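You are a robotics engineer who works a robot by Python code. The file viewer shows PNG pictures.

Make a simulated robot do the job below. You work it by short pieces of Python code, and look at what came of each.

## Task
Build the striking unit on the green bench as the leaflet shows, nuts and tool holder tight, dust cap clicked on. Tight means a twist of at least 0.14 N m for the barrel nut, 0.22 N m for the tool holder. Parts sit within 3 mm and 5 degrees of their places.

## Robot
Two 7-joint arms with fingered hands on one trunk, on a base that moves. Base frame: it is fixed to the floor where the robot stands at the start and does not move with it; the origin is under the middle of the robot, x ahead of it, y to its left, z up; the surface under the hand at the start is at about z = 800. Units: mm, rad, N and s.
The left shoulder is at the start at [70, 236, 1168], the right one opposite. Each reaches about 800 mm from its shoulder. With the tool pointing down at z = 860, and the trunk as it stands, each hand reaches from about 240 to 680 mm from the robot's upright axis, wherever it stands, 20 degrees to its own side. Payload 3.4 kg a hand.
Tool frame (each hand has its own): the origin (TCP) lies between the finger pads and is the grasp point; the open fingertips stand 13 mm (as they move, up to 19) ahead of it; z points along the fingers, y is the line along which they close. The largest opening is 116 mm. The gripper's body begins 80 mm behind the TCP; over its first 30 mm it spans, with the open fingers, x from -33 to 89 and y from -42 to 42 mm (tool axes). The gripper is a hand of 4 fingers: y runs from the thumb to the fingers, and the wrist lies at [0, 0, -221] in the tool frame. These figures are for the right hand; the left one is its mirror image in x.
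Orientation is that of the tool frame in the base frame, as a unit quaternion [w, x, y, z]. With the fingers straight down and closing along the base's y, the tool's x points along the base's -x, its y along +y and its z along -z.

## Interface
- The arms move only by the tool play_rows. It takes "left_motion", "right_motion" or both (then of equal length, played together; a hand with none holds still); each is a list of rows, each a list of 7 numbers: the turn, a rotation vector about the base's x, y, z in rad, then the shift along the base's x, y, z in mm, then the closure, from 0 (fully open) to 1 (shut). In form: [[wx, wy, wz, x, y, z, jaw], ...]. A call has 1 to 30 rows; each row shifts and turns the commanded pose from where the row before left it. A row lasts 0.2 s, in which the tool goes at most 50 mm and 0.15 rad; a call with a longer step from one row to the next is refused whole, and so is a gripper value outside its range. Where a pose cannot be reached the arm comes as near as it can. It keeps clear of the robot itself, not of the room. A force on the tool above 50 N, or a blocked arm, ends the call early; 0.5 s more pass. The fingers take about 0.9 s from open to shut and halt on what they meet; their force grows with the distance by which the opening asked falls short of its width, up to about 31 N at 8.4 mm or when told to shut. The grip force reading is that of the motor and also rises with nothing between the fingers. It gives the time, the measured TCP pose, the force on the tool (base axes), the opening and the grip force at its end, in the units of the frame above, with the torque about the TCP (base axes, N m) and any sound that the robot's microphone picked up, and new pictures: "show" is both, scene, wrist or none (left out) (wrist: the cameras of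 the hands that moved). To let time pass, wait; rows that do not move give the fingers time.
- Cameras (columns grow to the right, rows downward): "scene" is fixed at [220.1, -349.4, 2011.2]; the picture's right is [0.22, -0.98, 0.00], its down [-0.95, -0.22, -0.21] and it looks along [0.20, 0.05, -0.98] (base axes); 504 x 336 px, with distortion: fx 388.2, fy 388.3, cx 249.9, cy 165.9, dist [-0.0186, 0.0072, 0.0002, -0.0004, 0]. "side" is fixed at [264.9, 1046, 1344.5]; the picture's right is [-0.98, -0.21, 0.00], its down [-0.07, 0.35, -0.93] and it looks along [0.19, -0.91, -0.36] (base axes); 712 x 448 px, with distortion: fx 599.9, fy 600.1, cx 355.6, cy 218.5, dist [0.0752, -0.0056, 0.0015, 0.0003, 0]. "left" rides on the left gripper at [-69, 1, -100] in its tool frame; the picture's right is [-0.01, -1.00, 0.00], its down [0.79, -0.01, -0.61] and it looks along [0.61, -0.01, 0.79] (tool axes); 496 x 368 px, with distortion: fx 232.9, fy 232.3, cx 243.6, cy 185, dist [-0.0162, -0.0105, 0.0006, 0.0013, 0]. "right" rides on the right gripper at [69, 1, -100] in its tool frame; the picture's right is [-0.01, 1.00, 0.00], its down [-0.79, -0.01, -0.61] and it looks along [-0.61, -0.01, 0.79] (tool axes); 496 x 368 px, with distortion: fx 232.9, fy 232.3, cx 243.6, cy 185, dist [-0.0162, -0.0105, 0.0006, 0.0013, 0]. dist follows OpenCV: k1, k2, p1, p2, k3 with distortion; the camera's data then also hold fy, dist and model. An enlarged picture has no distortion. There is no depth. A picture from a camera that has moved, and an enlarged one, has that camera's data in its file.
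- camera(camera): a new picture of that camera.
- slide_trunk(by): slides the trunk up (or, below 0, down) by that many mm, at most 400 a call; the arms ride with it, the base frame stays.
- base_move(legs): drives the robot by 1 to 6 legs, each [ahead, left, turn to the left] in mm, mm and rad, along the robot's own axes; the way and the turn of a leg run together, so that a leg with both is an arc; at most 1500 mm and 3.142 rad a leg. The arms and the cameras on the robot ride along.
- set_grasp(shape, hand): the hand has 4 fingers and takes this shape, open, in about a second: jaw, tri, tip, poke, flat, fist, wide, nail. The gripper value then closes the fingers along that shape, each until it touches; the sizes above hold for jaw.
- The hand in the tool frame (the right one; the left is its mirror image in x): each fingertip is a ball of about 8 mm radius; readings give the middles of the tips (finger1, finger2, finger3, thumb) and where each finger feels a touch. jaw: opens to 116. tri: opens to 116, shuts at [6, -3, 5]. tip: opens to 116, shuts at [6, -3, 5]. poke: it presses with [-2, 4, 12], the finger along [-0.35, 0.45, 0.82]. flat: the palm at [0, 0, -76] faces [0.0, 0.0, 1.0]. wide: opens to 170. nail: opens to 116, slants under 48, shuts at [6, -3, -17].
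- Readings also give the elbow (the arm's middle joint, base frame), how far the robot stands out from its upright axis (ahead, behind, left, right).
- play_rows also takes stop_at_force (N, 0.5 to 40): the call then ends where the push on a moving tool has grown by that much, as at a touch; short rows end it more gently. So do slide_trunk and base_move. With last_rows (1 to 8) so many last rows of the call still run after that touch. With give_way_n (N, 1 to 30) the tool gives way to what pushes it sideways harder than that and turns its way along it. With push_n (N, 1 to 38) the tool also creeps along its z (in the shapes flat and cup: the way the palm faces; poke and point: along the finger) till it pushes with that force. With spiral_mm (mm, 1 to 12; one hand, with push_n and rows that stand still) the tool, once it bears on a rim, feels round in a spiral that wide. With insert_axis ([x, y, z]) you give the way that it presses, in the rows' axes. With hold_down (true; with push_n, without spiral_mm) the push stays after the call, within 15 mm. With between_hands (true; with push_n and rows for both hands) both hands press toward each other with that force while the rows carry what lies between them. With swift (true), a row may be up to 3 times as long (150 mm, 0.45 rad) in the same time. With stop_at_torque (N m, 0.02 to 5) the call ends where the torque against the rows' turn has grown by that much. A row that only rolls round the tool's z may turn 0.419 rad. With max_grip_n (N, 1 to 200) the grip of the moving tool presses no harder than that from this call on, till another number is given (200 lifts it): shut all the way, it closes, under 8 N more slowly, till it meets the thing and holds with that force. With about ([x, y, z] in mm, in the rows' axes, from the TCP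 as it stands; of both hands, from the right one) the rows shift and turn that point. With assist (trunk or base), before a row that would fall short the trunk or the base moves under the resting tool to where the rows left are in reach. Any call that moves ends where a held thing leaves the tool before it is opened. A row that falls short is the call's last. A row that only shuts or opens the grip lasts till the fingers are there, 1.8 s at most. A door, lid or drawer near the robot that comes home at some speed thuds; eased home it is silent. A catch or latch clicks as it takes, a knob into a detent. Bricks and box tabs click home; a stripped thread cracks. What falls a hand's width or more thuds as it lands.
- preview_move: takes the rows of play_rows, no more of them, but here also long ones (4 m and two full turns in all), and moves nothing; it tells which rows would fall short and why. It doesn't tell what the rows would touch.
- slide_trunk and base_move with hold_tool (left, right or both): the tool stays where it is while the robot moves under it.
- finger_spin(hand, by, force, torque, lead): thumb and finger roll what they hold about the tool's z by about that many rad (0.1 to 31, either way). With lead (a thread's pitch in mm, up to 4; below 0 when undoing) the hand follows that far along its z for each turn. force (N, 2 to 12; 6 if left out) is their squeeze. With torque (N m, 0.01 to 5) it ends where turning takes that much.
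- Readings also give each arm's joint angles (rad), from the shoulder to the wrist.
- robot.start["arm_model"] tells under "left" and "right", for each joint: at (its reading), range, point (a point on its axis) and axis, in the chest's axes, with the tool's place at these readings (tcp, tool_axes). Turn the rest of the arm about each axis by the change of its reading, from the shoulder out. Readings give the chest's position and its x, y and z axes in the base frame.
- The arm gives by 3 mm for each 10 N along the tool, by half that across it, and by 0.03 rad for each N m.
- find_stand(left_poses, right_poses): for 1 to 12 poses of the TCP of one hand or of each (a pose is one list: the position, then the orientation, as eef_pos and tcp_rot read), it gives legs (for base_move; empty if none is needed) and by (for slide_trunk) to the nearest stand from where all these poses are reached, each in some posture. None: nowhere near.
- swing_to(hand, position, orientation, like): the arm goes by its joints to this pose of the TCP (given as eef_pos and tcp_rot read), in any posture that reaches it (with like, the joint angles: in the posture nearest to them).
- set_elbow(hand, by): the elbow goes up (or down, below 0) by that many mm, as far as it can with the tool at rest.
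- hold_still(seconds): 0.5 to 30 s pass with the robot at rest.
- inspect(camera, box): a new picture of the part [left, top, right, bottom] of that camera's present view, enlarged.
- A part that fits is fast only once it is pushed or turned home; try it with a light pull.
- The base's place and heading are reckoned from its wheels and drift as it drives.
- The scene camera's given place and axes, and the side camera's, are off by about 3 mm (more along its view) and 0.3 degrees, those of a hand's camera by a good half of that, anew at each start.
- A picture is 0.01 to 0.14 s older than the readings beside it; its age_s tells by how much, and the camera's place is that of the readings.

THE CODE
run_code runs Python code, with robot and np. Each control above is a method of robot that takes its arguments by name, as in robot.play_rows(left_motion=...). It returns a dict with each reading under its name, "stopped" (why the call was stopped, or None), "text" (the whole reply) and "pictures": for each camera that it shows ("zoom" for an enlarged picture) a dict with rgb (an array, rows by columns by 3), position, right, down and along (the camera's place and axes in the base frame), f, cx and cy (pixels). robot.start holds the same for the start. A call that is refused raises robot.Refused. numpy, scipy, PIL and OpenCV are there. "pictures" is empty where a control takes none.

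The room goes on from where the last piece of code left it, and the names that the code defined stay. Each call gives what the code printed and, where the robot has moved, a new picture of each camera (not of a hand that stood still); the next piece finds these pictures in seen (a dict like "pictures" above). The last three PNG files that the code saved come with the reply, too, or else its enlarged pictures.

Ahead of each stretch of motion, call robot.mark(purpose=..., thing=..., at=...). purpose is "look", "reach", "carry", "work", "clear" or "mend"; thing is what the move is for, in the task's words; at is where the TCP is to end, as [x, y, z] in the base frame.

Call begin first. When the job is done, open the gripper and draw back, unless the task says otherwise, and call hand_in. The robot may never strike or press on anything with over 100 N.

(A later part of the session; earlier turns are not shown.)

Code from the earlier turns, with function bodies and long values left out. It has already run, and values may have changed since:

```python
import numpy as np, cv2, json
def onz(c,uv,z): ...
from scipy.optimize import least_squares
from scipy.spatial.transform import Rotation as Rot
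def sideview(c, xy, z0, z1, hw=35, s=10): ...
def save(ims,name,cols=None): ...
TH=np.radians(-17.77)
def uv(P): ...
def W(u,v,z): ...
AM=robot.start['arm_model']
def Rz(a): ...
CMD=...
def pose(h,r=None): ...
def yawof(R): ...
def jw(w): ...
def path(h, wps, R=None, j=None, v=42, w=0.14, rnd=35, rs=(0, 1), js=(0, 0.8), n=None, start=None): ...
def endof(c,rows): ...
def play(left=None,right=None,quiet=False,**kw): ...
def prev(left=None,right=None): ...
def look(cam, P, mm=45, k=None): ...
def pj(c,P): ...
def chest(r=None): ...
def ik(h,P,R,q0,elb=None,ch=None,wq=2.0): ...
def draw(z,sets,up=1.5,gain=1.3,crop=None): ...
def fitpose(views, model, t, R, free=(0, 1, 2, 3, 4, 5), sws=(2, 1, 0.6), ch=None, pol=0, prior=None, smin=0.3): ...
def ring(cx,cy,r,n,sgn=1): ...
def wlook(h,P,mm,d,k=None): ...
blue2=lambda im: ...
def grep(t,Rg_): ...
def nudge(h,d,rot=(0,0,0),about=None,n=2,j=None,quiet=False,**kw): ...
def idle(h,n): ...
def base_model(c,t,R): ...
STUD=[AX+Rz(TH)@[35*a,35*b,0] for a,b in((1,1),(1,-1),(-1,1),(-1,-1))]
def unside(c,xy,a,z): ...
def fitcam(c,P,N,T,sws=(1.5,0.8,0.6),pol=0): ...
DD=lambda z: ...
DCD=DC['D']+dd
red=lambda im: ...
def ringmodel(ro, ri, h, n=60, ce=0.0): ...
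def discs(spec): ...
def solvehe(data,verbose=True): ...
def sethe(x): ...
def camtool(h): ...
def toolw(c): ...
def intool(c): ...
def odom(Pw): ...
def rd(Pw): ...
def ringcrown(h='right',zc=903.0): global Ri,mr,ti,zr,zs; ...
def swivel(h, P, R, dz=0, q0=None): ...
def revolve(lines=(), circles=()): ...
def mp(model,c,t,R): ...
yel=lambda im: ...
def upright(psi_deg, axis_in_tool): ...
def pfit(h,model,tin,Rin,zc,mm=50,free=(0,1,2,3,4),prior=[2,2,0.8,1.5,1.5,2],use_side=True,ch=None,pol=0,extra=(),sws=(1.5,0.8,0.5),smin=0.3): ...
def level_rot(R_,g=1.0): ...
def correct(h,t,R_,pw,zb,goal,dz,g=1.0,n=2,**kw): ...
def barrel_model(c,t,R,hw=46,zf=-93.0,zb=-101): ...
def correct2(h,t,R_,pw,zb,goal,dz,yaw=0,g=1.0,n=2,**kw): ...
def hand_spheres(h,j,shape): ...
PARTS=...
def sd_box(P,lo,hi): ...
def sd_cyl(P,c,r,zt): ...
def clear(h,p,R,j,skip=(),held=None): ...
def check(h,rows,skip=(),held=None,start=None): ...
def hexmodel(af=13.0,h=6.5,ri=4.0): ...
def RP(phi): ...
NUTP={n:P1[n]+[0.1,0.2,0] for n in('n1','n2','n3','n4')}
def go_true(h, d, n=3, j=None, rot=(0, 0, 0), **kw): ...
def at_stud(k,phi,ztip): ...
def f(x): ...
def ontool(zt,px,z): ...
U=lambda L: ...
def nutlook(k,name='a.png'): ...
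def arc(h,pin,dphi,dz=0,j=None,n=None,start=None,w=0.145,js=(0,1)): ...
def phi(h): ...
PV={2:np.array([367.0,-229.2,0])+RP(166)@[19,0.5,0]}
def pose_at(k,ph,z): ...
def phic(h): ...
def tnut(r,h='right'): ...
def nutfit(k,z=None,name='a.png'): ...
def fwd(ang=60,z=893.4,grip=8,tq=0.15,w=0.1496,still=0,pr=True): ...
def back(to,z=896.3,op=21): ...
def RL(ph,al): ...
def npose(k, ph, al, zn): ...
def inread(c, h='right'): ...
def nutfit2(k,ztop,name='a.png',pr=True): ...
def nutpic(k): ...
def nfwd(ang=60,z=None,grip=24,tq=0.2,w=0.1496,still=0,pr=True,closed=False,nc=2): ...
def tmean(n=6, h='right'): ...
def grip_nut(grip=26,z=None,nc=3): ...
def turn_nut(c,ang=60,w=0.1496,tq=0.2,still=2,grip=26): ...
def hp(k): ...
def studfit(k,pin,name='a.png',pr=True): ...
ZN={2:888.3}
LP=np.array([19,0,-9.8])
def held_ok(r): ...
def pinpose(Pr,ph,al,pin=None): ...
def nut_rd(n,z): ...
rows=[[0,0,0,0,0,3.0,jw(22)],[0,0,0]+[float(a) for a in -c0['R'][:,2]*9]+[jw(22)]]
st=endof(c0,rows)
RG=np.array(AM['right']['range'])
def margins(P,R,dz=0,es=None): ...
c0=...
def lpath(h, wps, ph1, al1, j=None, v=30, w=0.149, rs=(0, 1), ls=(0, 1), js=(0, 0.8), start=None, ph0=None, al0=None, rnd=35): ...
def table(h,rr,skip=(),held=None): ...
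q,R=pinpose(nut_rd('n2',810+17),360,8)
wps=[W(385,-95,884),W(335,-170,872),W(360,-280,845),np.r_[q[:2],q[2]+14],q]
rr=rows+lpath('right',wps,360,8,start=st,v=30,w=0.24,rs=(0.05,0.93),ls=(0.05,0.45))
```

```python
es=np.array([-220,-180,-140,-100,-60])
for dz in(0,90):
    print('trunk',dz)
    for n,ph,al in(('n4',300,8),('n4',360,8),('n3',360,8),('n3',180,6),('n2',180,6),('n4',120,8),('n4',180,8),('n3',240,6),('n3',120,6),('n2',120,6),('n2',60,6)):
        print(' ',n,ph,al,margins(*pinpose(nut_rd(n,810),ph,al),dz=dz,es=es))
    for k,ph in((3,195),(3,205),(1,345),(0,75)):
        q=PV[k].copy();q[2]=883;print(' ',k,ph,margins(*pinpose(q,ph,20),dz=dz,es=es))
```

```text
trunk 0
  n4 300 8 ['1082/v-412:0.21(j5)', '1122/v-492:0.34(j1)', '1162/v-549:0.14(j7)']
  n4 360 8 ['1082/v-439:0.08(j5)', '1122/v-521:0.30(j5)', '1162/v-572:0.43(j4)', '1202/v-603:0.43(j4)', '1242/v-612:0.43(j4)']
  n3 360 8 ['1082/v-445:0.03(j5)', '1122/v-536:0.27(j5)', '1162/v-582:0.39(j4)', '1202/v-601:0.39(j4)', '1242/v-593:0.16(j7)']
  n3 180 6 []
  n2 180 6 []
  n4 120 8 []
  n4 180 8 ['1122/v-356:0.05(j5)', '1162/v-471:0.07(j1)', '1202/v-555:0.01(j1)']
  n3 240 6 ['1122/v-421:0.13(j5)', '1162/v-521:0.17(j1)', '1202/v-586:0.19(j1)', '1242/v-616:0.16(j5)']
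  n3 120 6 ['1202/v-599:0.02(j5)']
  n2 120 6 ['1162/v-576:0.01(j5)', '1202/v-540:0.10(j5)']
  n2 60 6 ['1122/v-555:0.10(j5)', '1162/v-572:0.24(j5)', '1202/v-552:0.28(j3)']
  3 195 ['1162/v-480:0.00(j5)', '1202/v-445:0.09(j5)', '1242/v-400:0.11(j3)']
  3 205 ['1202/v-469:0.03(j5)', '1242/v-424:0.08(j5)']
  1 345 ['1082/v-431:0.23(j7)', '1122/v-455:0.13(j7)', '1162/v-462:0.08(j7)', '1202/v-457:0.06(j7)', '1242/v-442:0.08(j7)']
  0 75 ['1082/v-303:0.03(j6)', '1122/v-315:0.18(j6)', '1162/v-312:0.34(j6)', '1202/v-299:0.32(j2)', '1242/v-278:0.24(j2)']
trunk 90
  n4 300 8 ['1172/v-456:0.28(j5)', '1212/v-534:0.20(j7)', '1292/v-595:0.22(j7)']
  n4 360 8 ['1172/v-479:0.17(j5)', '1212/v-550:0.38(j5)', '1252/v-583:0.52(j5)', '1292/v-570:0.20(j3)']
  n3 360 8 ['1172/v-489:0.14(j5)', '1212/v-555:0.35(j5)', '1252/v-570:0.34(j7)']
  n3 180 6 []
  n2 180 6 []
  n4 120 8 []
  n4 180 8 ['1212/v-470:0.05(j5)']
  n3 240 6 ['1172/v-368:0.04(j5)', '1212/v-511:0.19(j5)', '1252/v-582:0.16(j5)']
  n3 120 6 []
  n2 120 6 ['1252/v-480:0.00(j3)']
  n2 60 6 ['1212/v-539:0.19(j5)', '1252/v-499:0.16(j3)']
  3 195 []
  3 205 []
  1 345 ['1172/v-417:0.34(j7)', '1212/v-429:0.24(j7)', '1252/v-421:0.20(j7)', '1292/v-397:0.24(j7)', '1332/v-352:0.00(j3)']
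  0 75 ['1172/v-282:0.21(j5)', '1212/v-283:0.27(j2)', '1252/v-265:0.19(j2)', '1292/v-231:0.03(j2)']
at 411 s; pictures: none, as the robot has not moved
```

```python
for n in('n3','n4'):
    q,R=pinpose(nut_rd(n,810+17),360,8)
    wps=[W(385,-95,884),W(335,-170,872),W(360,-290,848),np.r_[q[:2],q[2]+16],q]
    rr=rows+lpath('right',wps,360,8,start=st,v=30,w=0.24,rs=(0.05,0.93),ls=(0.05,0.45))
    print(n,len(rr),robot.preview_move(right_motion=rr+[[0,0,0,0,0,-17,jw(22)]])['text'].split('\n')[0][:300])
es=np.array([-180,-140,-100,-60])
for dz in(0,-25):
    for al in(12,16):
        for ph in(255,225,200):
            q=PV[3].copy();q[2]=883;print(dz,al,ph,margins(*pinpose(q,ph,al),dz=dz,es=es))
```

```text
n3 24 right hand would fall short: row 21, 22, 23, 24, 25 (row 21: joint 3, 7 at its end (1 is at the shoulder); short by 3.0 mm and 0.035 rad; another posture of the arm reaches the last pose; with assist the robot looks for a place from which the rows are in reach)
n4 24 right hand would fall short: row 21, 22, 23, 24, 25 (row 21: joint 3, 7 at its end (1 is at the shoulder); short by 21.0 mm and 0.227 rad; another posture of the arm reaches the last pose; with assist the robot looks for a place from which the rows are in reach)
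0 12 255 ['1122/v-533:0.24(j4)', '1162/v-535:0.24(j4)', '1202/v-523:0.24(j4)', '1242/v-498:0.24(j4)']
0 12 225 ['1122/v-526:0.15(j5)', '1162/v-520:0.21(j4)', '1202/v-500:0.21(j4)', '1242/v-468:0.21(j4)']
0 12 200 ['1122/v-505:0.10(j5)', '1162/v-491:0.20(j5)', '1202/v-466:0.22(j4)', '1242/v-431:0.21(j3)']
0 16 255 ['1122/v-542:0.23(j4)', '1162/v-546:0.23(j4)', '1202/v-534:0.23(j4)', '1242/v-509:0.23(j4)']
0 16 225 ['1122/v-534:0.05(j5)', '1162/v-528:0.12(j5)', '1202/v-506:0.16(j5)', '1242/v-471:0.17(j5)']
0 16 200 ['1162/v-492:0.09(j5)', '1202/v-463:0.17(j5)', '1242/v-423:0.16(j3)']
-25 12 255 ['1097/v-535:0.17(j4)', '1137/v-540:0.17(j4)', '1177/v-532:0.17(j4)', '1217/v-513:0.17(j4)']
-25 12 225 ['1097/v-527:0.13(j4)', '1137/v-525:0.13(j4)', '1177/v-511:0.13(j4)', '1217/v-486:0.13(j4)']
-25 12 200 ['1097/v-507:0.13(j5)', '1137/v-498:0.15(j4)', '1177/v-478:0.15(j4)', '1217/v-450:0.15(j4)']
-25 16 255 ['1097/v-543:0.16(j4)', '1137/v-551:0.16(j4)', '1177/v-544:0.16(j4)', '1217/v-525:0.16(j4)']
-25 16 225 ['1097/v-536:0.09(j5)', '1137/v-534:0.11(j4)', '1177/v-519:0.11(j4)', '1217/v-491:0.11(j4)']
-25 16 200 ['1097/v-511:0.02(j5)', '1137/v-499:0.12(j5)', '1177/v-476:0.13(j4)', '1217/v-444:0.13(j4)']
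at 411 s; pictures: scene, side
```

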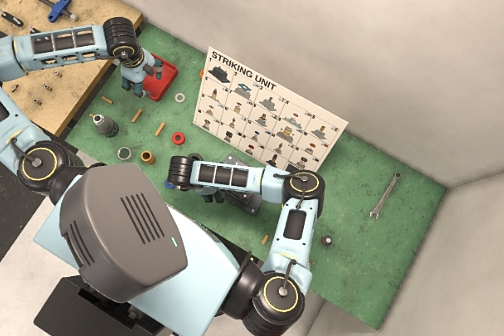

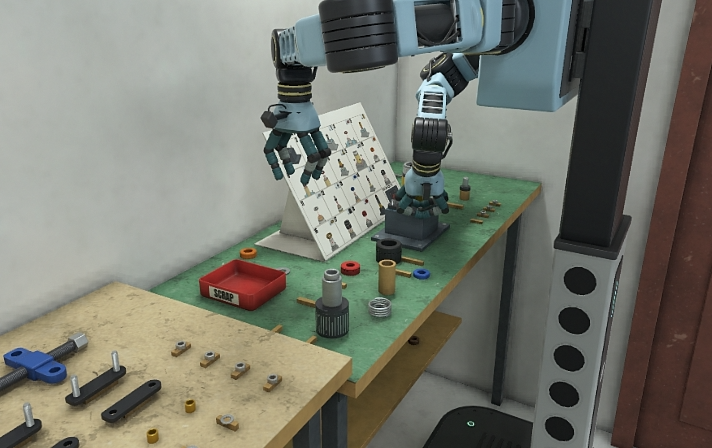

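```python
def marg2(P,R,q7,es=(-220,-180,-140,-100,-60),dz=0):
    cp,cR=chest();cp=cp+[0,0,dz];out=[]
    for e in np.array(es)+cp[2]:
        qq,err,pts=ik('right',P,R,np.array([0.8,0.7,-1.7,2.15,-2.2,1.4,q7]),elb=e,ch=(cp,cR),wq=0.3)
        if err<0.5 and abs(pts[3][2]-e)<3:
            m=np.minimum(qq-RG[:,0],RG[:,1]-qq);out.append('%d/u%d v%d:%.2f(j%d) q7 %.2f'%(e,uv(pts[3])[0],uv(pts[3])[1],m.min(),m.argmin()+1,qq[6]))
    return out
for n,ph,al,q7 in(('n2',360,8,-2.5),('n2',352,8,-2.5),('n2',300,8,-2),('n4',300,8,-2),('n4',240,8,-1.2),('n3',240,5,-1.2),('n3',0,8,2.5),('n2',0,8,2.5)):
    print(n,ph,al,marg2(*pinpose(nut_rd(n,810),ph,al),q7))
for n,ph in(('n2',354),('n2',350),('n4',300),('n4',240)):
    q,R=pinpose(nut_rd(n,810+17),ph,8)
    wps=[W(385,-95,884),W(335,-170,872),W(360,-285,848),np.r_[q[:2],q[2]+16],q]
    rr=rows+lpath('right',wps,ph,8,start=st,v=30,w=0.24,rs=(0.05,0.97),ls=(0.05,0.45))
    print(n,ph,len(rr),robot.preview_move(right_motion=rr+[[0,0,0,0,0,-17,jw(22)]])['text'].split('\n')[0][:200])
```

```text
n2 360 8 []
n2 352 8 ['1242/u421 v-554:0.00(j7) q7 -3.00']
n2 300 8 ['1162/u200 v-579:0.12(j7) q7 -2.88', '1202/u277 v-602:0.34(j4) q7 -2.59', '1242/u364 v-590:0.11(j3) q7 -2.22']
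n4 300 8 []
n4 240 8 []
n3 240 5 ['1122/u57 v-425:0.11(j5) q7 -2.62', '1162/u93 v-525:0.18(j1) q7 -2.23', '1202/u161 v-588:0.21(j1) q7 -1.86', '1242/u258 v-616:0.16(j5) q7 -1.40']
n3 0 8 ['1082/u118 v-445:0.03(j5) q7 1.77', '1122/u162 v-536:0.27(j5) q7 2.12', '1162/u220 v-582:0.39(j4) q7 2.36', '1202/u285 v-601:0.39(j4) q7 2.59', '1242/u358 v-593:0.16(j7) q7 2.84']
n2 0 8 ['1082/u141 v-471:0.04(j5) q7 2.03', '1122/u213 v-552:0.28(j5) q7 2.40', '1162/u285 v-581:0.34(j7) q7 2.66', '1202/u356 v-580:0.11(j7) q7 2.89']
n2 354 22 every row is in reach
n2 350 22 every row is in reach
n4 300 18 every row is in reach
n4 240 18 right hand would fall short: row 12, 13, 14 (row 12: joint 3, 5 at its end (1 is at the shoulder); short by 15.0 mm and 0.07 rad; another posture of the arm reaches the last pose; with assist the robo
at 411 s; pictures: scene, side
```

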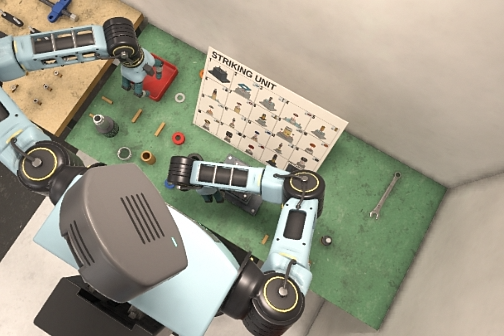

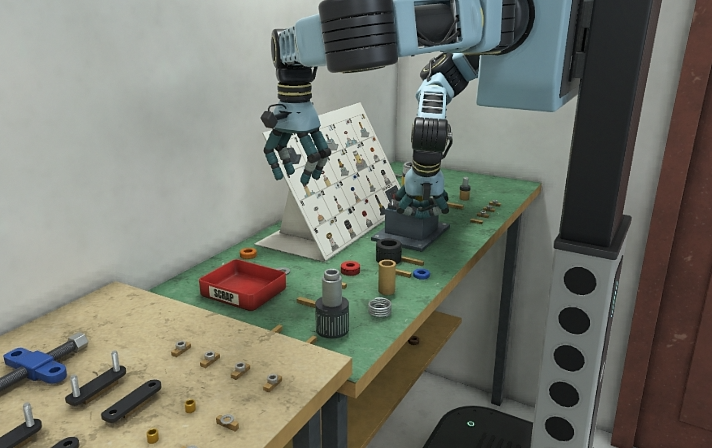

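```python
q,R=pinpose(nut_rd('n2',810+15),351,8)
wps=[W(385,-95,884),W(335,-170,872),W(360,-285,848),np.r_[q[:2],q[2]+16],q]
rr=rows+lpath('right',wps,351,8,start=st,v=30,w=0.22,rs=(0.05,0.95),ls=(0.05,0.45))
c=check('right',rr[2:],start=st);ok=prev(right=rr)
if ok and c[0]>5:
    robot.mark(purpose='reach',thing='second barrel nut',at=[float(a) for a in q+[0,0,-15]])
    r=play(right=rr,swift=True)
    def loosefit(n,name='a.png'):
        P=rd(NUTP[n]);zh=look('right',P,16);c=inread(zh);p,R=pose('right');best=None
        for dx in(-3,-1,1,3):
            for dy in(-3,-1,1,3):
                t,R_,info=fitpose([c],hexmodel(af=12.9,ri=4.2),np.r_[P[:2]+[dx,dy],813.0],Rz(TH+np.pi/2),free=(0,1,5),sws=(1.5,0.8,0.5))
                if best is None or info['inl']*info['n']>best[2]['inl']*best[2]['n']: best=(t,R_,info)
        t,R_,info=best;off=t-(p+R@LP);print('nut-pinch uv',uv(off),'yaw',np.degrees(np.arctan2(R_[1,0],R_[0,0])-TH)-90,info)
        save([draw(c,[mp(hexmodel(af=12.9,ri=4.2),c,t,R_)])],name);return t,off
    t,off=loosefit('n2')
```

```text
right 22 rows; nearest [('studs', (6.6, 2)), ('base', (10.0, 1)), ('n2', (14.0, 22)), ('tower', (18.9, 1))] wrist dist 258 413
preview: ['every row is in reach']
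right t 416.5 p [ 255.  -447.3  812.6] d_cmd [-0.89  0.4  -0.05] yaw -26.92 tilt [-7.3   3.39] F [-0.6, 0.0, -0.4] T [0.0, 0.02, -0.02] w 21.4 g 0.0
   tips [[19.0, 18.7, -18.1], [-18.7, 18.8, -16.8], [-19.7, -18.5, -17.6], [18.6, -19.5, -17.3]] touch None q [1.398, 0.956, -2.546, 2.201, -2.332, 0.817, -2.991] elb uv [ 417.61 -564.16 1253.3 ]
nut-pinch uv [  0.22   0.25 -11.97] yaw -0.2759084341688407 {'n': 61, 'med': 0.31, 'inl': 0.79}
at 417 s; pictures: scene, right, side, a.png
```

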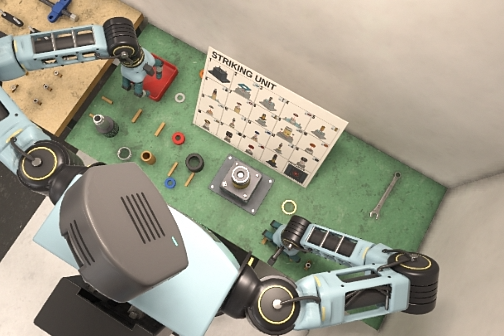

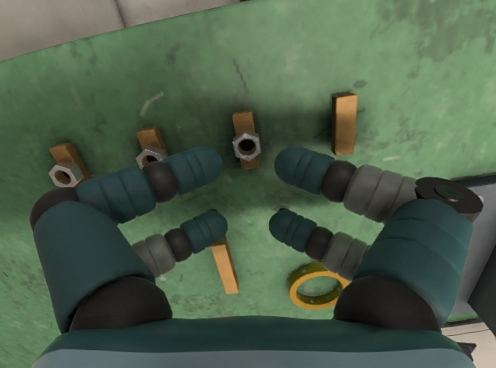

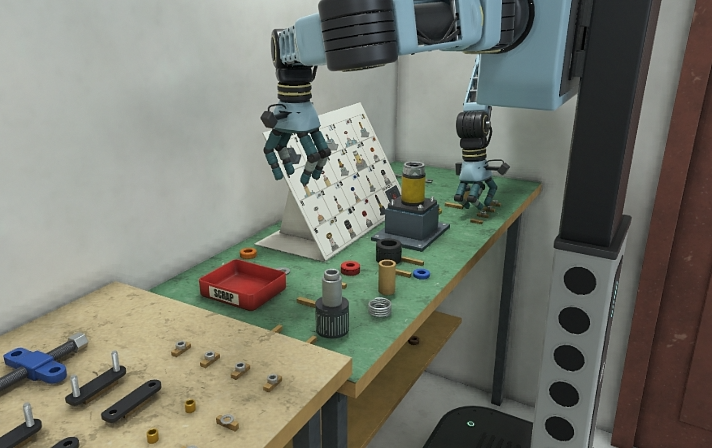

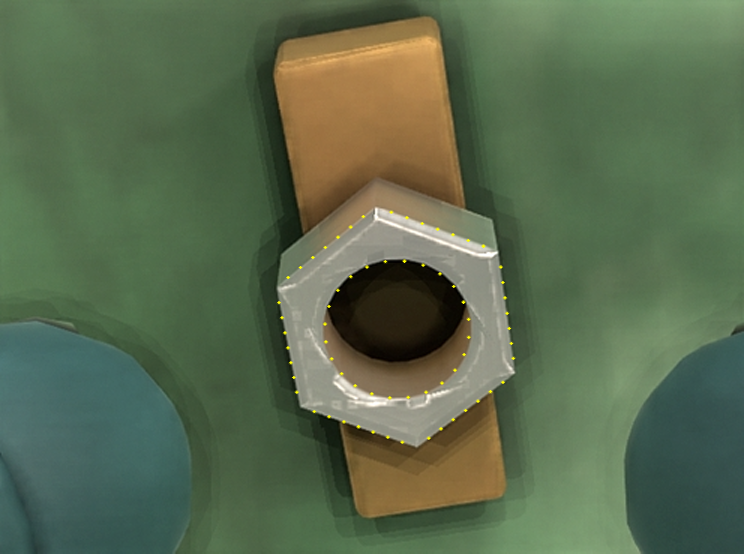

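```python
p,R=pose('right');d=off.copy();d[2]=809.9-(p+R@LP)[2]
rows=[[0,0,0]+[float(a) for a in d*f]+[jw(20)] for f in(0.4,0.35,0.25)]
r=play(right=rows,stop_at_force=3)
if not r['stopped']:
    r=play(right=[[0,0,0,0,0,0,1.0]]*4,max_grip_n=5)
def hp2(mm=18): p,R=pose('right');return look('right',p+R@LP,mm)
zh=hp2();save([draw(intool(zh),[[LP]])],'a.png')
```

```text
right t 418.4 p [ 255.5 -446.   798. ] d_cmd [-0.68  1.53  0.42] yaw -26.93 tilt [-7.33  3.28] F [1.1, -0.1, -1.3] T [-0.01, 0.03, -0.01] w 20.2 g 0.1
   tips [[18.6, 18.4, -18.0], [-18.7, 17.8, -17.6], [-19.7, -18.5, -17.6], [19.1, -18.2, -16.6]] touch None q [1.346, 0.918, -2.529, 2.143, -2.347, 0.791, -2.971] elb uv [ 421.18 -555.67 1242.4 ]
left_mean force: [-0.02, 0.0, -0.06]
right_mean force: [0.0, -0.2, 1.27]
right t 420.3 p [ 255.8 -447.3  799.1] d_cmd [-0.38  0.23  1.52] yaw -26.93 tilt [-7.44  3.31] F [-0.6, 0.0, 2.6] T [0.04, 0.06, 0.02] w 2.7 g 5.0
   tips [[19.0, 11.2, -18.7], [-19.0, 5.9, -17.4], [-18.4, -6.9, -17.8], [18.9, -9.3, -17.8]] touch [[16.9, 8.3, -11.2], None, None, [18.6, -5.2, -12.6]] q [1.351, 0.92, -2.531, 2.147, -2.342, 0.791, -2.974] elb uv [ 423.89 -556.58 1241.1 ]
at 420 s; pictures: scene, right, side, a.png
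```

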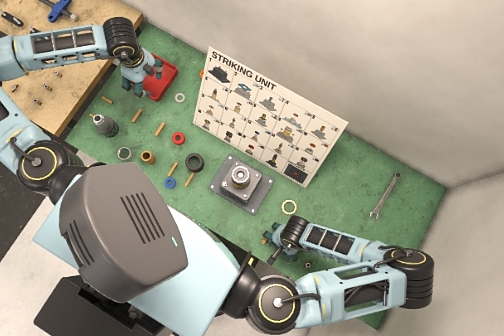

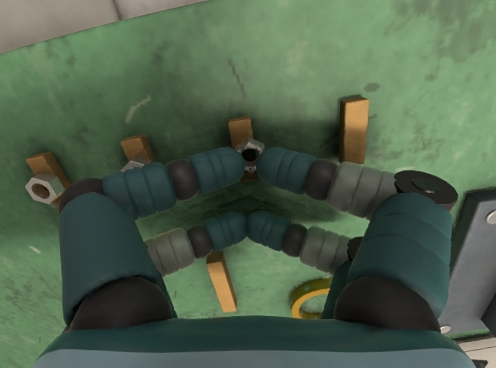

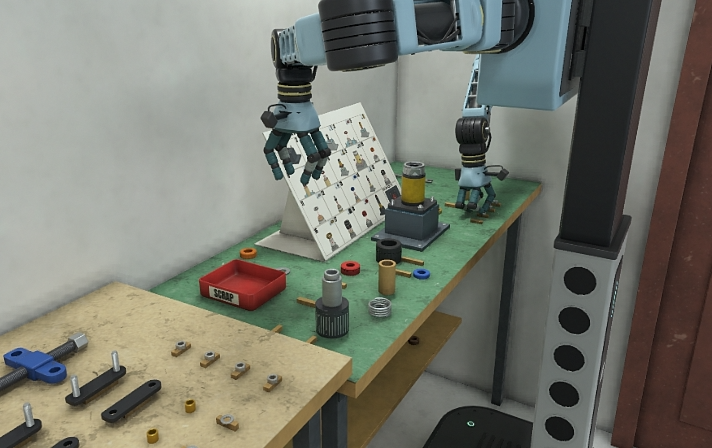

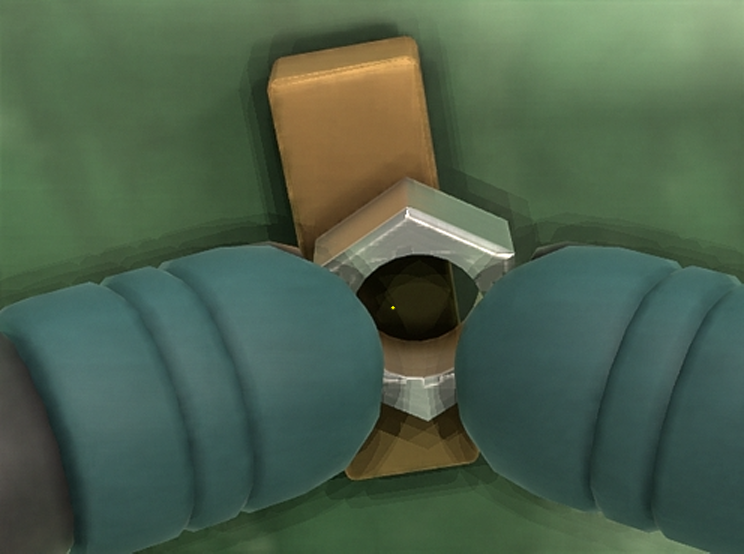

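```python
robot.mark(purpose='carry',thing='second barrel nut to the far-right stud',at=[float(a) for a in pinpose(np.r_[PV[1][:2],888],345,8)[0]])
r=play(right=[[0,0,0,0,0,2,1.0],[0,0,0,0,0,4,1.0],[0,0,0,0,0,6,1.0]])
zh=hp2(14);save([draw(intool(zh),[[LP]],up=2)],'a.png')
```

```text
right t 421.6 p [ 255.7 -447.4  810.2] d_cmd [-0.48  0.13  0.62] yaw -26.92 tilt [-7.3   3.39] F [-0.4, -0.4, -0.1] T [0.01, -0.02, -0.03] w 2.0 g 5.1
   tips [[18.4, 11.2, -17.4], [-19.0, 5.9, -17.4], [-18.4, -6.9, -17.8], [18.9, -9.3, -17.8]] touch [[18.0, 8.5, -9.6], None, None, [17.6, -4.5, -9.5]] q [1.386, 0.948, -2.539, 2.189, -2.334, 0.813, -2.985] elb uv [ 418.48 -565.25 1248.8 ]
at 422 s; pictures: scene, right, side, a.png
```

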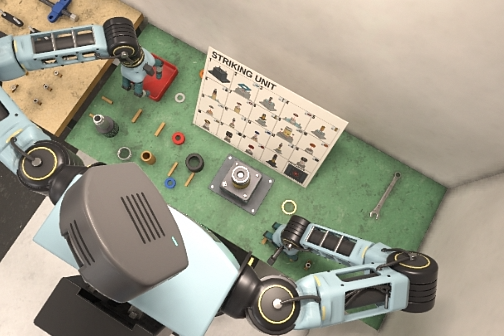

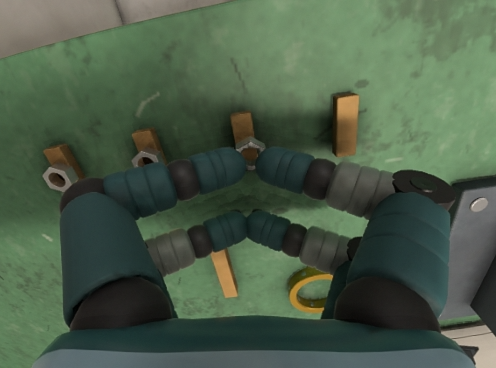

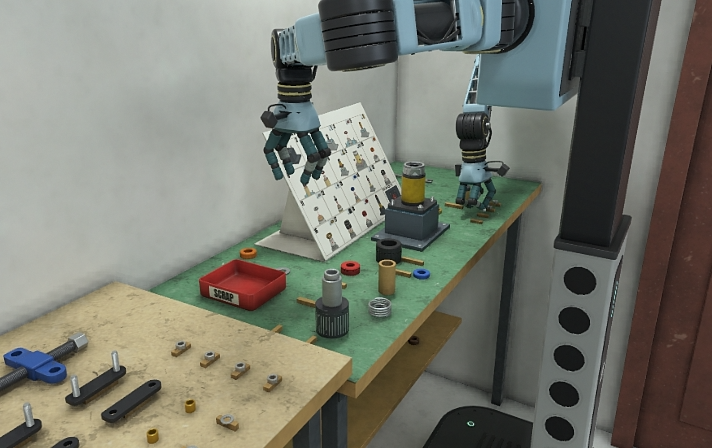

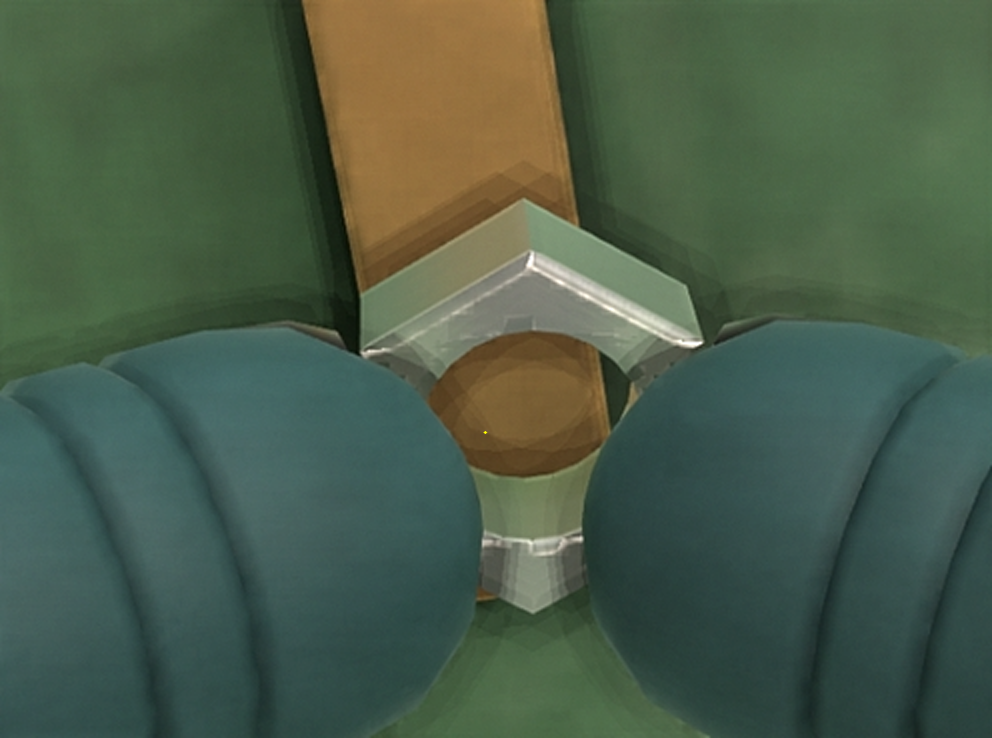

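```python
def nutpnp(zh,px,up=2):
    zt=intool(zh);rc=7.45;a=rc*np.sqrt(3)/2
    ob=np.array([[rc,0,0],[rc/2,-a,0],[rc/2,a,0],[-rc,0,0],[rc,0,6.4],[rc/2,-a,6.4],[rc/2,a,6.4]]);pix=(np.array(px)+0.5)/up-0.5
    def f(x):
        R=Rot.from_rotvec(x[3:]).as_matrix();return np.r_[(pj(zt,ob@R.T+x[:3])[0]-pix).ravel(),(x[2]+11)*1.0]
    s=least_squares(f,[19,0,-11,0,-0.14,0]);Rn=Rot.from_rotvec(s.x[3:]).as_matrix();p,R=pose('right')
    print('top in tool',s.x[:3],'rot',np.degrees(s.x[3:]),'res',np.round(s.fun,1),'tilt uv',uv(np.r_[np.degrees((R@Rn)[:2,2]),0])[:2]);return s.x[:3],Rn
NTt,NR=nutpnp(zh,[[532,253],[361,355],[704,345],[533,613],[524,199],[360,293],[686,284]])
```

```text
top in tool [ 19.1    1.82 -10.66] rot [ 1.66 -6.91 -0.21] res [ 0.2  0.6 -0.1 -0.5 -0.  -0.2  0.1  0.4 -0.4 -0.6  0.4  0.1 -0.   0.2  0.3] tilt uv [-1.45 -1.72]
at 422 s; pictures: none, as the robot has not moved
```

```python
del PARTS['n2']
NB=NTt+NR@[0,0,6.4]        # nut's underside in the tool
HN=np.array([[19,0,-8,8,0]])
def hover_pose(k,ph,al,nb,up=8,out=6):
    R=RL(ph,al);xh_=R[:,0]*[1,1,0];xh_/=np.linalg.norm(xh_)
    return np.r_[PV[k][:2],892.4-1.6+up]-out*xh_-R@nb,R
q,R=hover_pose(1,343,7.5,NB);print(uv(q))
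p0=CMD['right']['p']
wps=[p0+W(12,2,35),W(500,-290,893),np.r_[(q+W(6,-35,0))[:2],q[2]+2],q]
rr=lpath('right',wps,343,7.5,v=30,rs=(0,0.4))
table('right',rr,held=HN);c=check('right',rr,held=HN);ok=prev(right=rr)
if ok and c[0]>4:
    r=play(right=rr);zh=hp2(20);save([draw(intool(zh),[[NTt]],up=1.5)],'a.png')
```

```text
[ 529.6  -190.06  892.13]
1 [ 384. -347.  821.] phi 350 wd 312 [(24, 'bench'), (33, 'n3'), (49, 'anvil')]
2 [ 399. -342.  843.] phi 348 wd 302 [(46, 'bench'), (49, 'anvil'), (57, 'n3')]
3 [ 420. -332.  857.] phi 346 wd 304 [(56, 'anvil'), (59, 'cage'), (60, 'bench')]
4 [ 442. -320.  867.] phi 344 wd 312 [(64, 'cage'), (69, 'anvil'), (69, 'base')]
5 [ 465. -308.  877.] phi 343 wd 322 [(63, 'base'), (72, 'cage'), (73, 'studs')]
6 [ 486. -295.  886.] phi 343 wd 334 [(60, 'base'), (61, 'tower'), (63, 'studs')]
7 [ 505. -277.  892.] phi 343 wd 349 [(48, 'tower'), (51, 'studs'), (54, 'base')]
8 [ 520. -254.  894.] phi 343 wd 365 [(36, 'tower'), (41, 'studs'), (43, 'base')]
9 [ 530. -229.  894.] phi 343 wd 379 [(28, 'base'), (28, 'tower'), (29, 'studs')]
10 [ 531. -202.  893.] phi 343 wd 390 [(10, 'studs'), (15, 'base'), (21, 'tower')]
11 [ 530. -190.  892.] phi 343 wd 393 [(4, 'studs'), (14, 'base'), (15, 'tower')]
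right 11 rows; nearest [('studs', (4.4, 11)), ('base', (14.3, 11)), ('tower', (15.4, 11)), ('bench', (18.1, 1))] wrist dist 302 393
preview: ['right hand would fall short: row 6, 7 (row 6: joint 3, 7 at its end (1 is at the shoulder); short by 5.0 mm and 0.0 rad; another posture of the arm reaches the last pose; with assist the robot looks for a place from which the rows are in reach)']
at 422 s; pictures: scene, side
```

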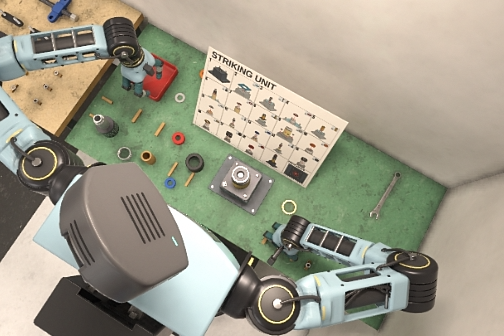

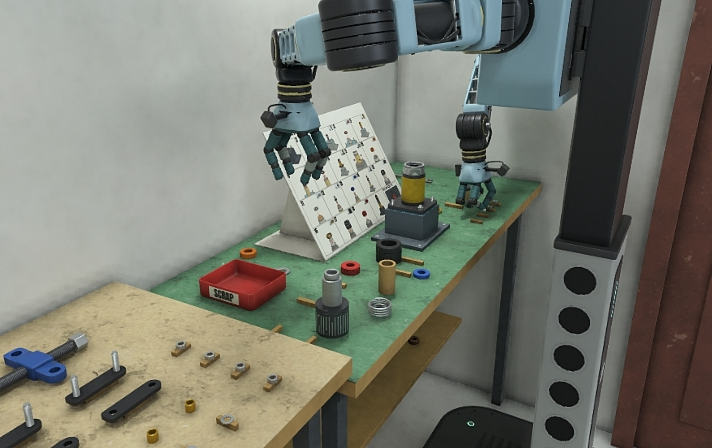

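```python
done=False
for ph in(340,337,334):
    q,R=hover_pose(1,ph,7.5,NB)
    wps=[p0+W(12,4,35),W(490,-272,893),np.r_[(q+W(2,-35,0))[:2],q[2]+2],q]
    rr=lpath('right',wps,ph,7.5,v=30,rs=(0,0.35))
    c=check('right',rr,held=HN);ok=prev(right=rr)
    if ok and c[0]>4: done=True;break
if done:
    print(ph);r=play(right=rr);zh=hp2(20);save([draw(intool(zh),[[NTt]],up=1.5)],'a.png')
```

```text
right 10 rows; nearest [('studs', (4.4, 10)), ('base', (14.3, 10)), ('tower', (16.6, 10)), ('bench', (18.4, 1))] wrist dist 301 391
preview: ['every row is in reach']
340
right t 424.1 p [ 446.2 -340.7  890.9] d_cmd [ 0.67  2.87 -1.23] yaw -37.78 tilt [-6.15  4.64] F [-0.1, 0.6, 0.0] T [-0.02, 0.02, 0.02] w 0.5 g 2.8
   tips [[18.8, 10.5, -18.3], [-18.6, 4.4, -17.0], [-18.4, -6.9, -17.8], [18.6, -7.8, -18.7]] touch [[18.4, 6.8, -9.5], None, None, [18.3, -5.9, -9.3]] q [1.471, 0.497, -2.08, 1.874, -1.698, 1.047, -2.96] elb uv [ 498.47 -460.33 1265.6 ]
at 424 s; pictures: scene, right, side, a.png
```

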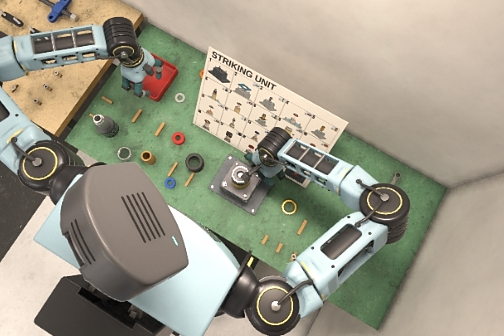

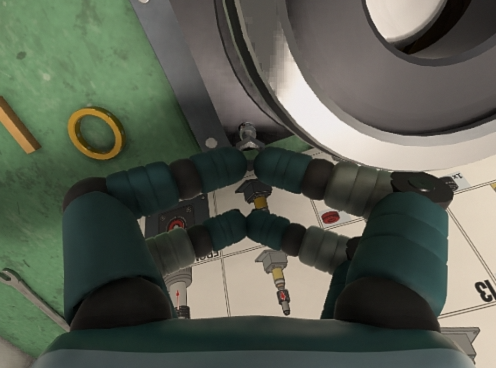

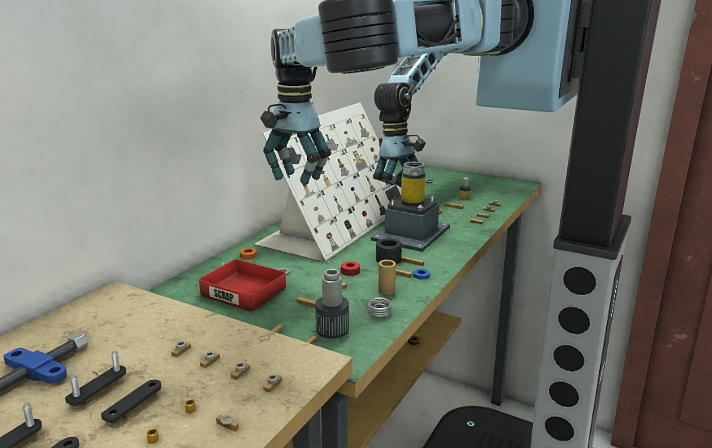

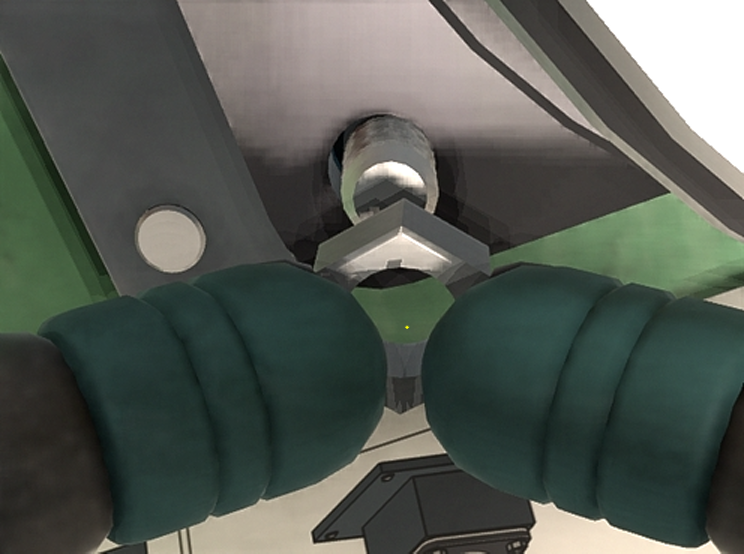

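```python
NTt,NR=nutpnp(zh,[[402,229],[314,272],[491,275],[400,413],[404,199],[318,243],[490,246]],up=1.5)
NB=NTt+NR@[0,0,6.4]
c=inread(zh);p,R=zh['tcp']
a=onz(c,U([[355,196],[426,196],[390.5,162]]),890.8);print(np.linalg.norm(a[0]-a[1]))
xh_=R[:,0]*[1,1,0];xh_/=np.linalg.norm(xh_)
stud=a[2]-xh_*2.9;print('stud-PV',uv(stud-PV[1])[:2],uv((a[0]+a[1])/2-PV[1])[:2])
d=stud+[0,0,2.5]-(p+R@NB);print('d',uv(d))
res=p-CMD['right']['p']
r=nudge('right',d+res*[0.8,0.8,0.5],n=2,max_grip_n=5)
zh=hp2(14);c=inread(zh);p,R=zh['tcp'];nb=p+R@NB
save([draw(c,[ring(nb[0],nb[1],2.9,30,1)[0]+[0,0,890.8],ring(nb[0],nb[1],4.55,30,1)[0]+[0,0,880.3],[p+R@NTt]],up=2)],'a.png');print(uv(nb-stud))
```

```text
top in tool [18.76  1.46 -9.58] rot [-2.71 -7.26  0.49] res [ 0.4 -2.  -0.8  1.4  0.3  1.3 -0.   0.4  0.3 -1.2  0.9  0.3 -0.9 -0.   1.4] tilt uv [0.46 2.57]
5.617328718269977
stud-PV [0.19 2.01] [0.02 2.06]
d [-5.5   1.08 -3.22]
right t 425.2 p [ 442.5 -338.5  887.3] d_cmd [ 1.34  0.06 -0.99] yaw -37.78 tilt [-6.15  4.64] F [0.9, 0.1, 0.0] T [0.0, -0.01, 0.02] w 0.5 g 3.2
   tips [[19.1, 9.8, -19.7], [-18.6, 4.4, -17.0], [-18.4, -6.9, -17.8], [18.6, -7.8, -18.7]] touch [[18.4, 6.9, -10.1], None, None, [18.6, -6.0, -10.0]] q [1.463, 0.49, -2.086, 1.881, -1.716, 1.04, -2.939] elb uv [ 501.35 -454.89 1258.4 ]
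   moved uv [-4.19  0.97 -3.6 ] asked [-5.69  3.44 -3.84]
[ 1.31 -0.12  2.12]
at 425 s; pictures: scene, right, side, a.png
```

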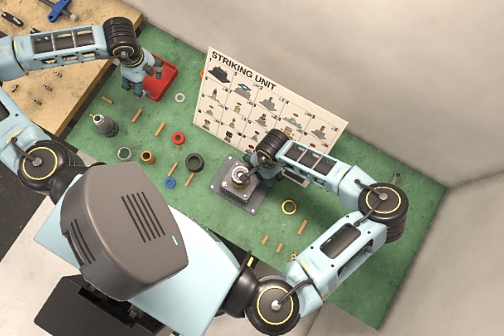

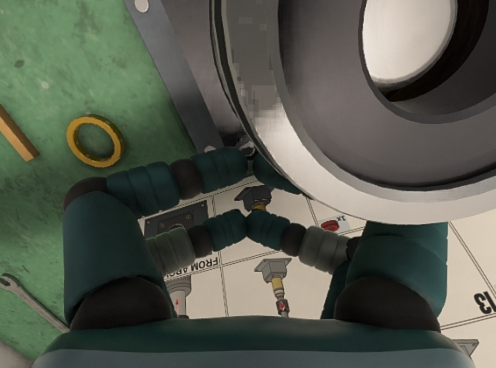

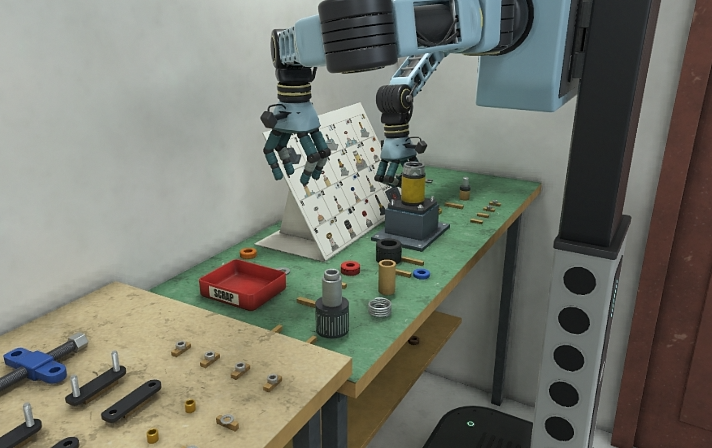

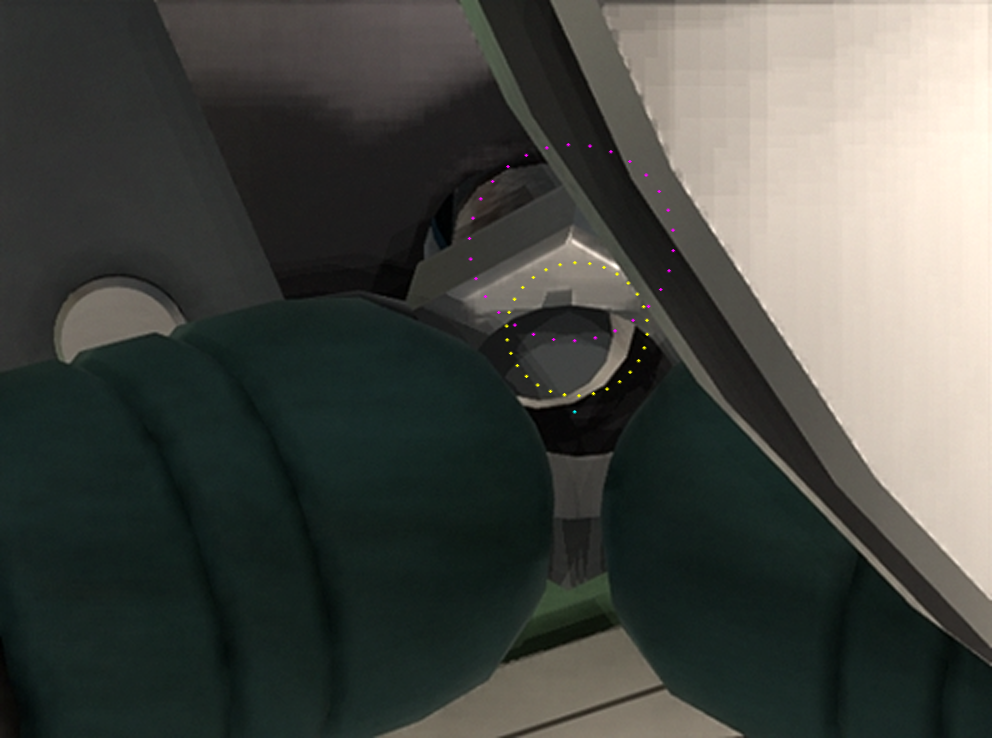

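```python
d=W(-0.6,-1.2,0)
rows=[[0,0,0,float(d[0]),float(d[1]),-0.3,1.0],[0,0,0,0,0,-0.7,1.0]]+[[0,0,0,0,0,-1.5,1.0]]*5
r=play(right=rows,stop_at_force=2.5)
p,R=pose('right');print('nut bottom',uv(p+R@NB-stud))
zh=hp2(14);zs=wlook('side',STUD[1]+[0,0,890],25,DCD);zl=look('left',rd(STUD[1]+[0,0,890]),16)
save([draw(intool(zh),[[NTt]],up=1.4),sideview(zs,STUD[1][:2],875,905,hw=20,s=14),zl['rgb']],'a.png',2)
```

```text
right t 427.0 p [ 440.  -337.7  880.1] d_cmd [-0.22  1.82  0.31] yaw -37.78 tilt [-6.15  4.64] F [0.2, -0.1, 0.1] T [0.01, 0.02, -0.03] w 0.0 g 3.4
   tips [[19.1, 8.7, -19.3], [-18.6, 4.4, -17.0], [-19.9, -7.4, -17.3], [19.9, -6.3, -18.5]] touch None q [1.447, 0.487, -2.094, 1.869, -1.731, 1.028, -2.939] elb uv [ 499.48 -458.22 1255.9 ]
nut bottom [-1.32 -0.12 -5.08]
at 427 s; pictures: scene, right, side, a.png
```

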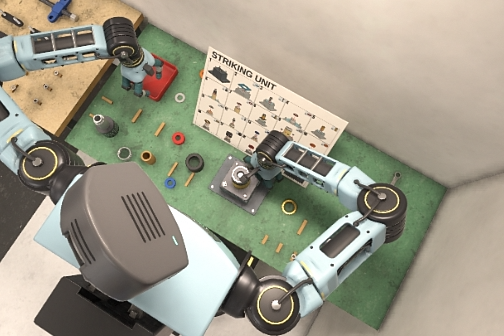

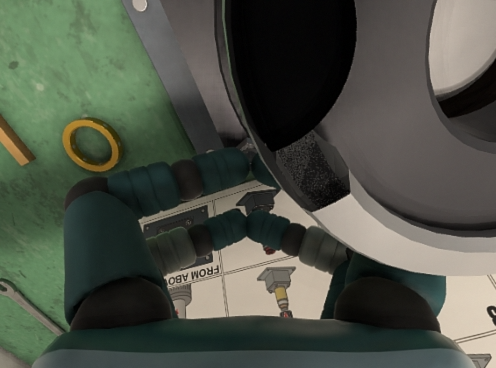

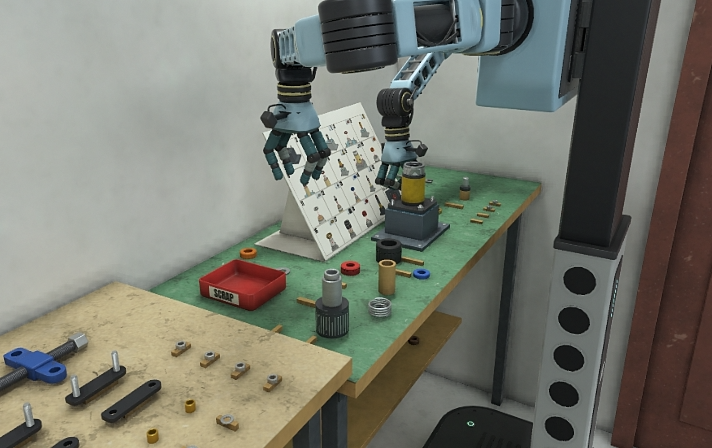

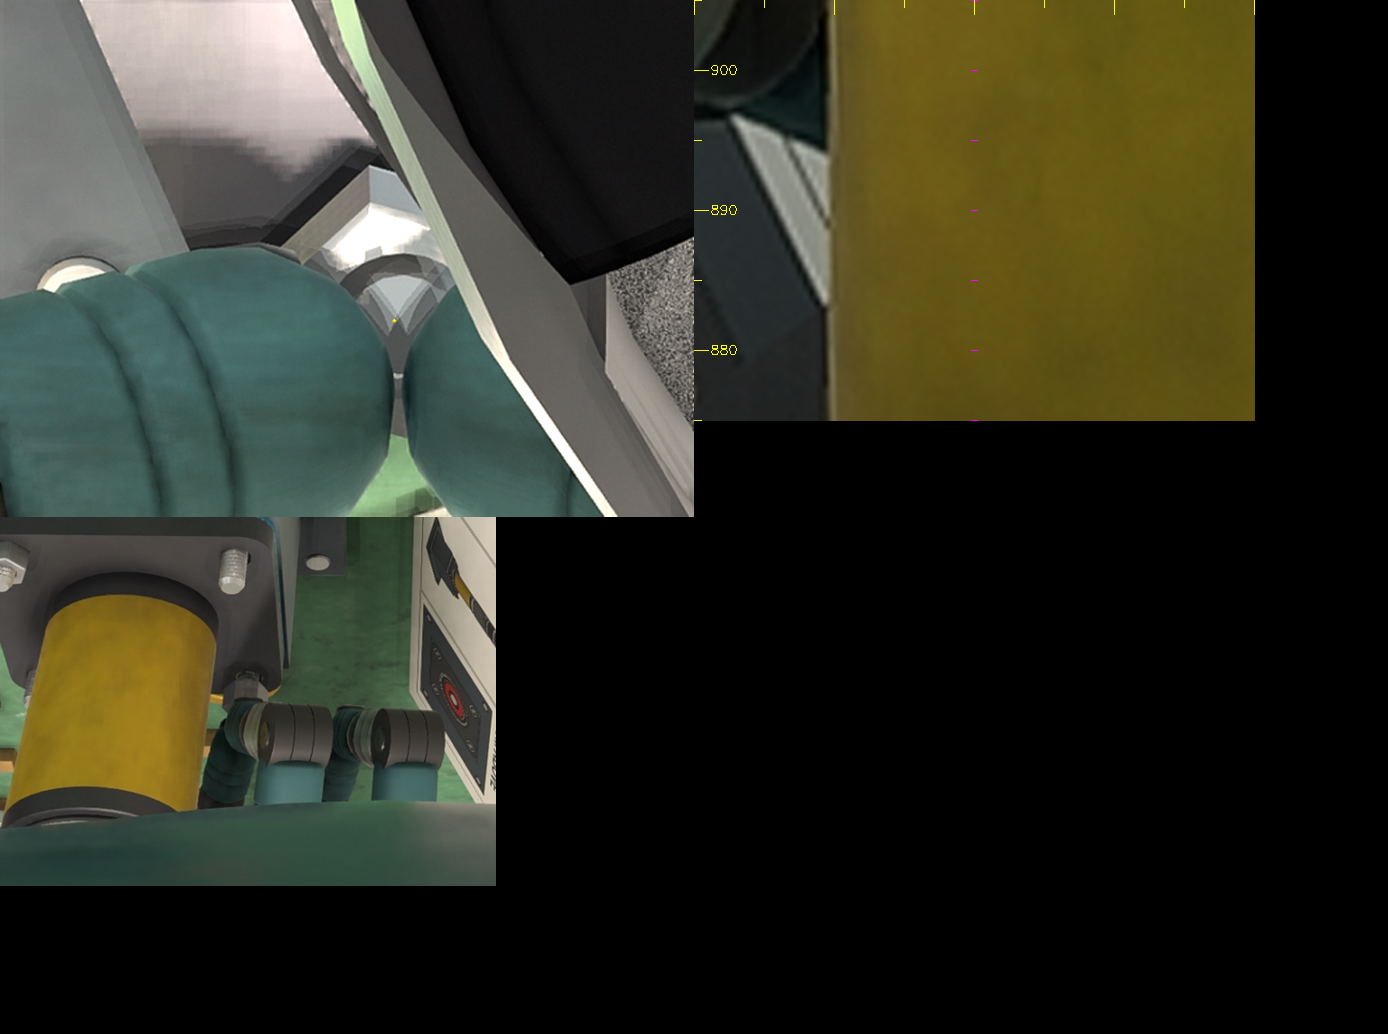

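```python
robot.mark(purpose='work',thing='screw the second barrel nut down',at=[float(a) for a in pinpose(np.r_[stud[:2],884],310,19)[0]])
PIN=LP.copy();ZN[1]=892.8
c0=CMD['right'];q,R=pinpose(np.r_[stud[:2],888.6],340,19)
rows=[[0,0,0,0,0,0,jw(20)]];st=endof(c0,rows);rows+=path('right',[q],R=R,start=st,v=3,w=0.06)
full=rows+arc('right',PIN,-60,start=endof(c0,rows))
c=check('right',full,skip=('studs','base'));ok=prev(right=full)
if ok and c[0]>4:
    r=play(right=rows)
    off,ang,t,im=studfit(1,LP)
```

```text
right 14 rows; nearest [('tower', (7.1, 14)), ('leaflet', (29.0, 10)), ('bench', (75.0, 6)), ('cage', (92.5, 14))] wrist dist 359 427
preview: ['right hand would fall short: row 4, 5 (row 4: joint 7 at its end (1 is at the shoulder); short by 2.0 mm and 0.052 rad; another posture of the arm reaches the last pose; with assist the robot looks for a place from which the rows are in reach)']
at 427 s; pictures: scene, side
```

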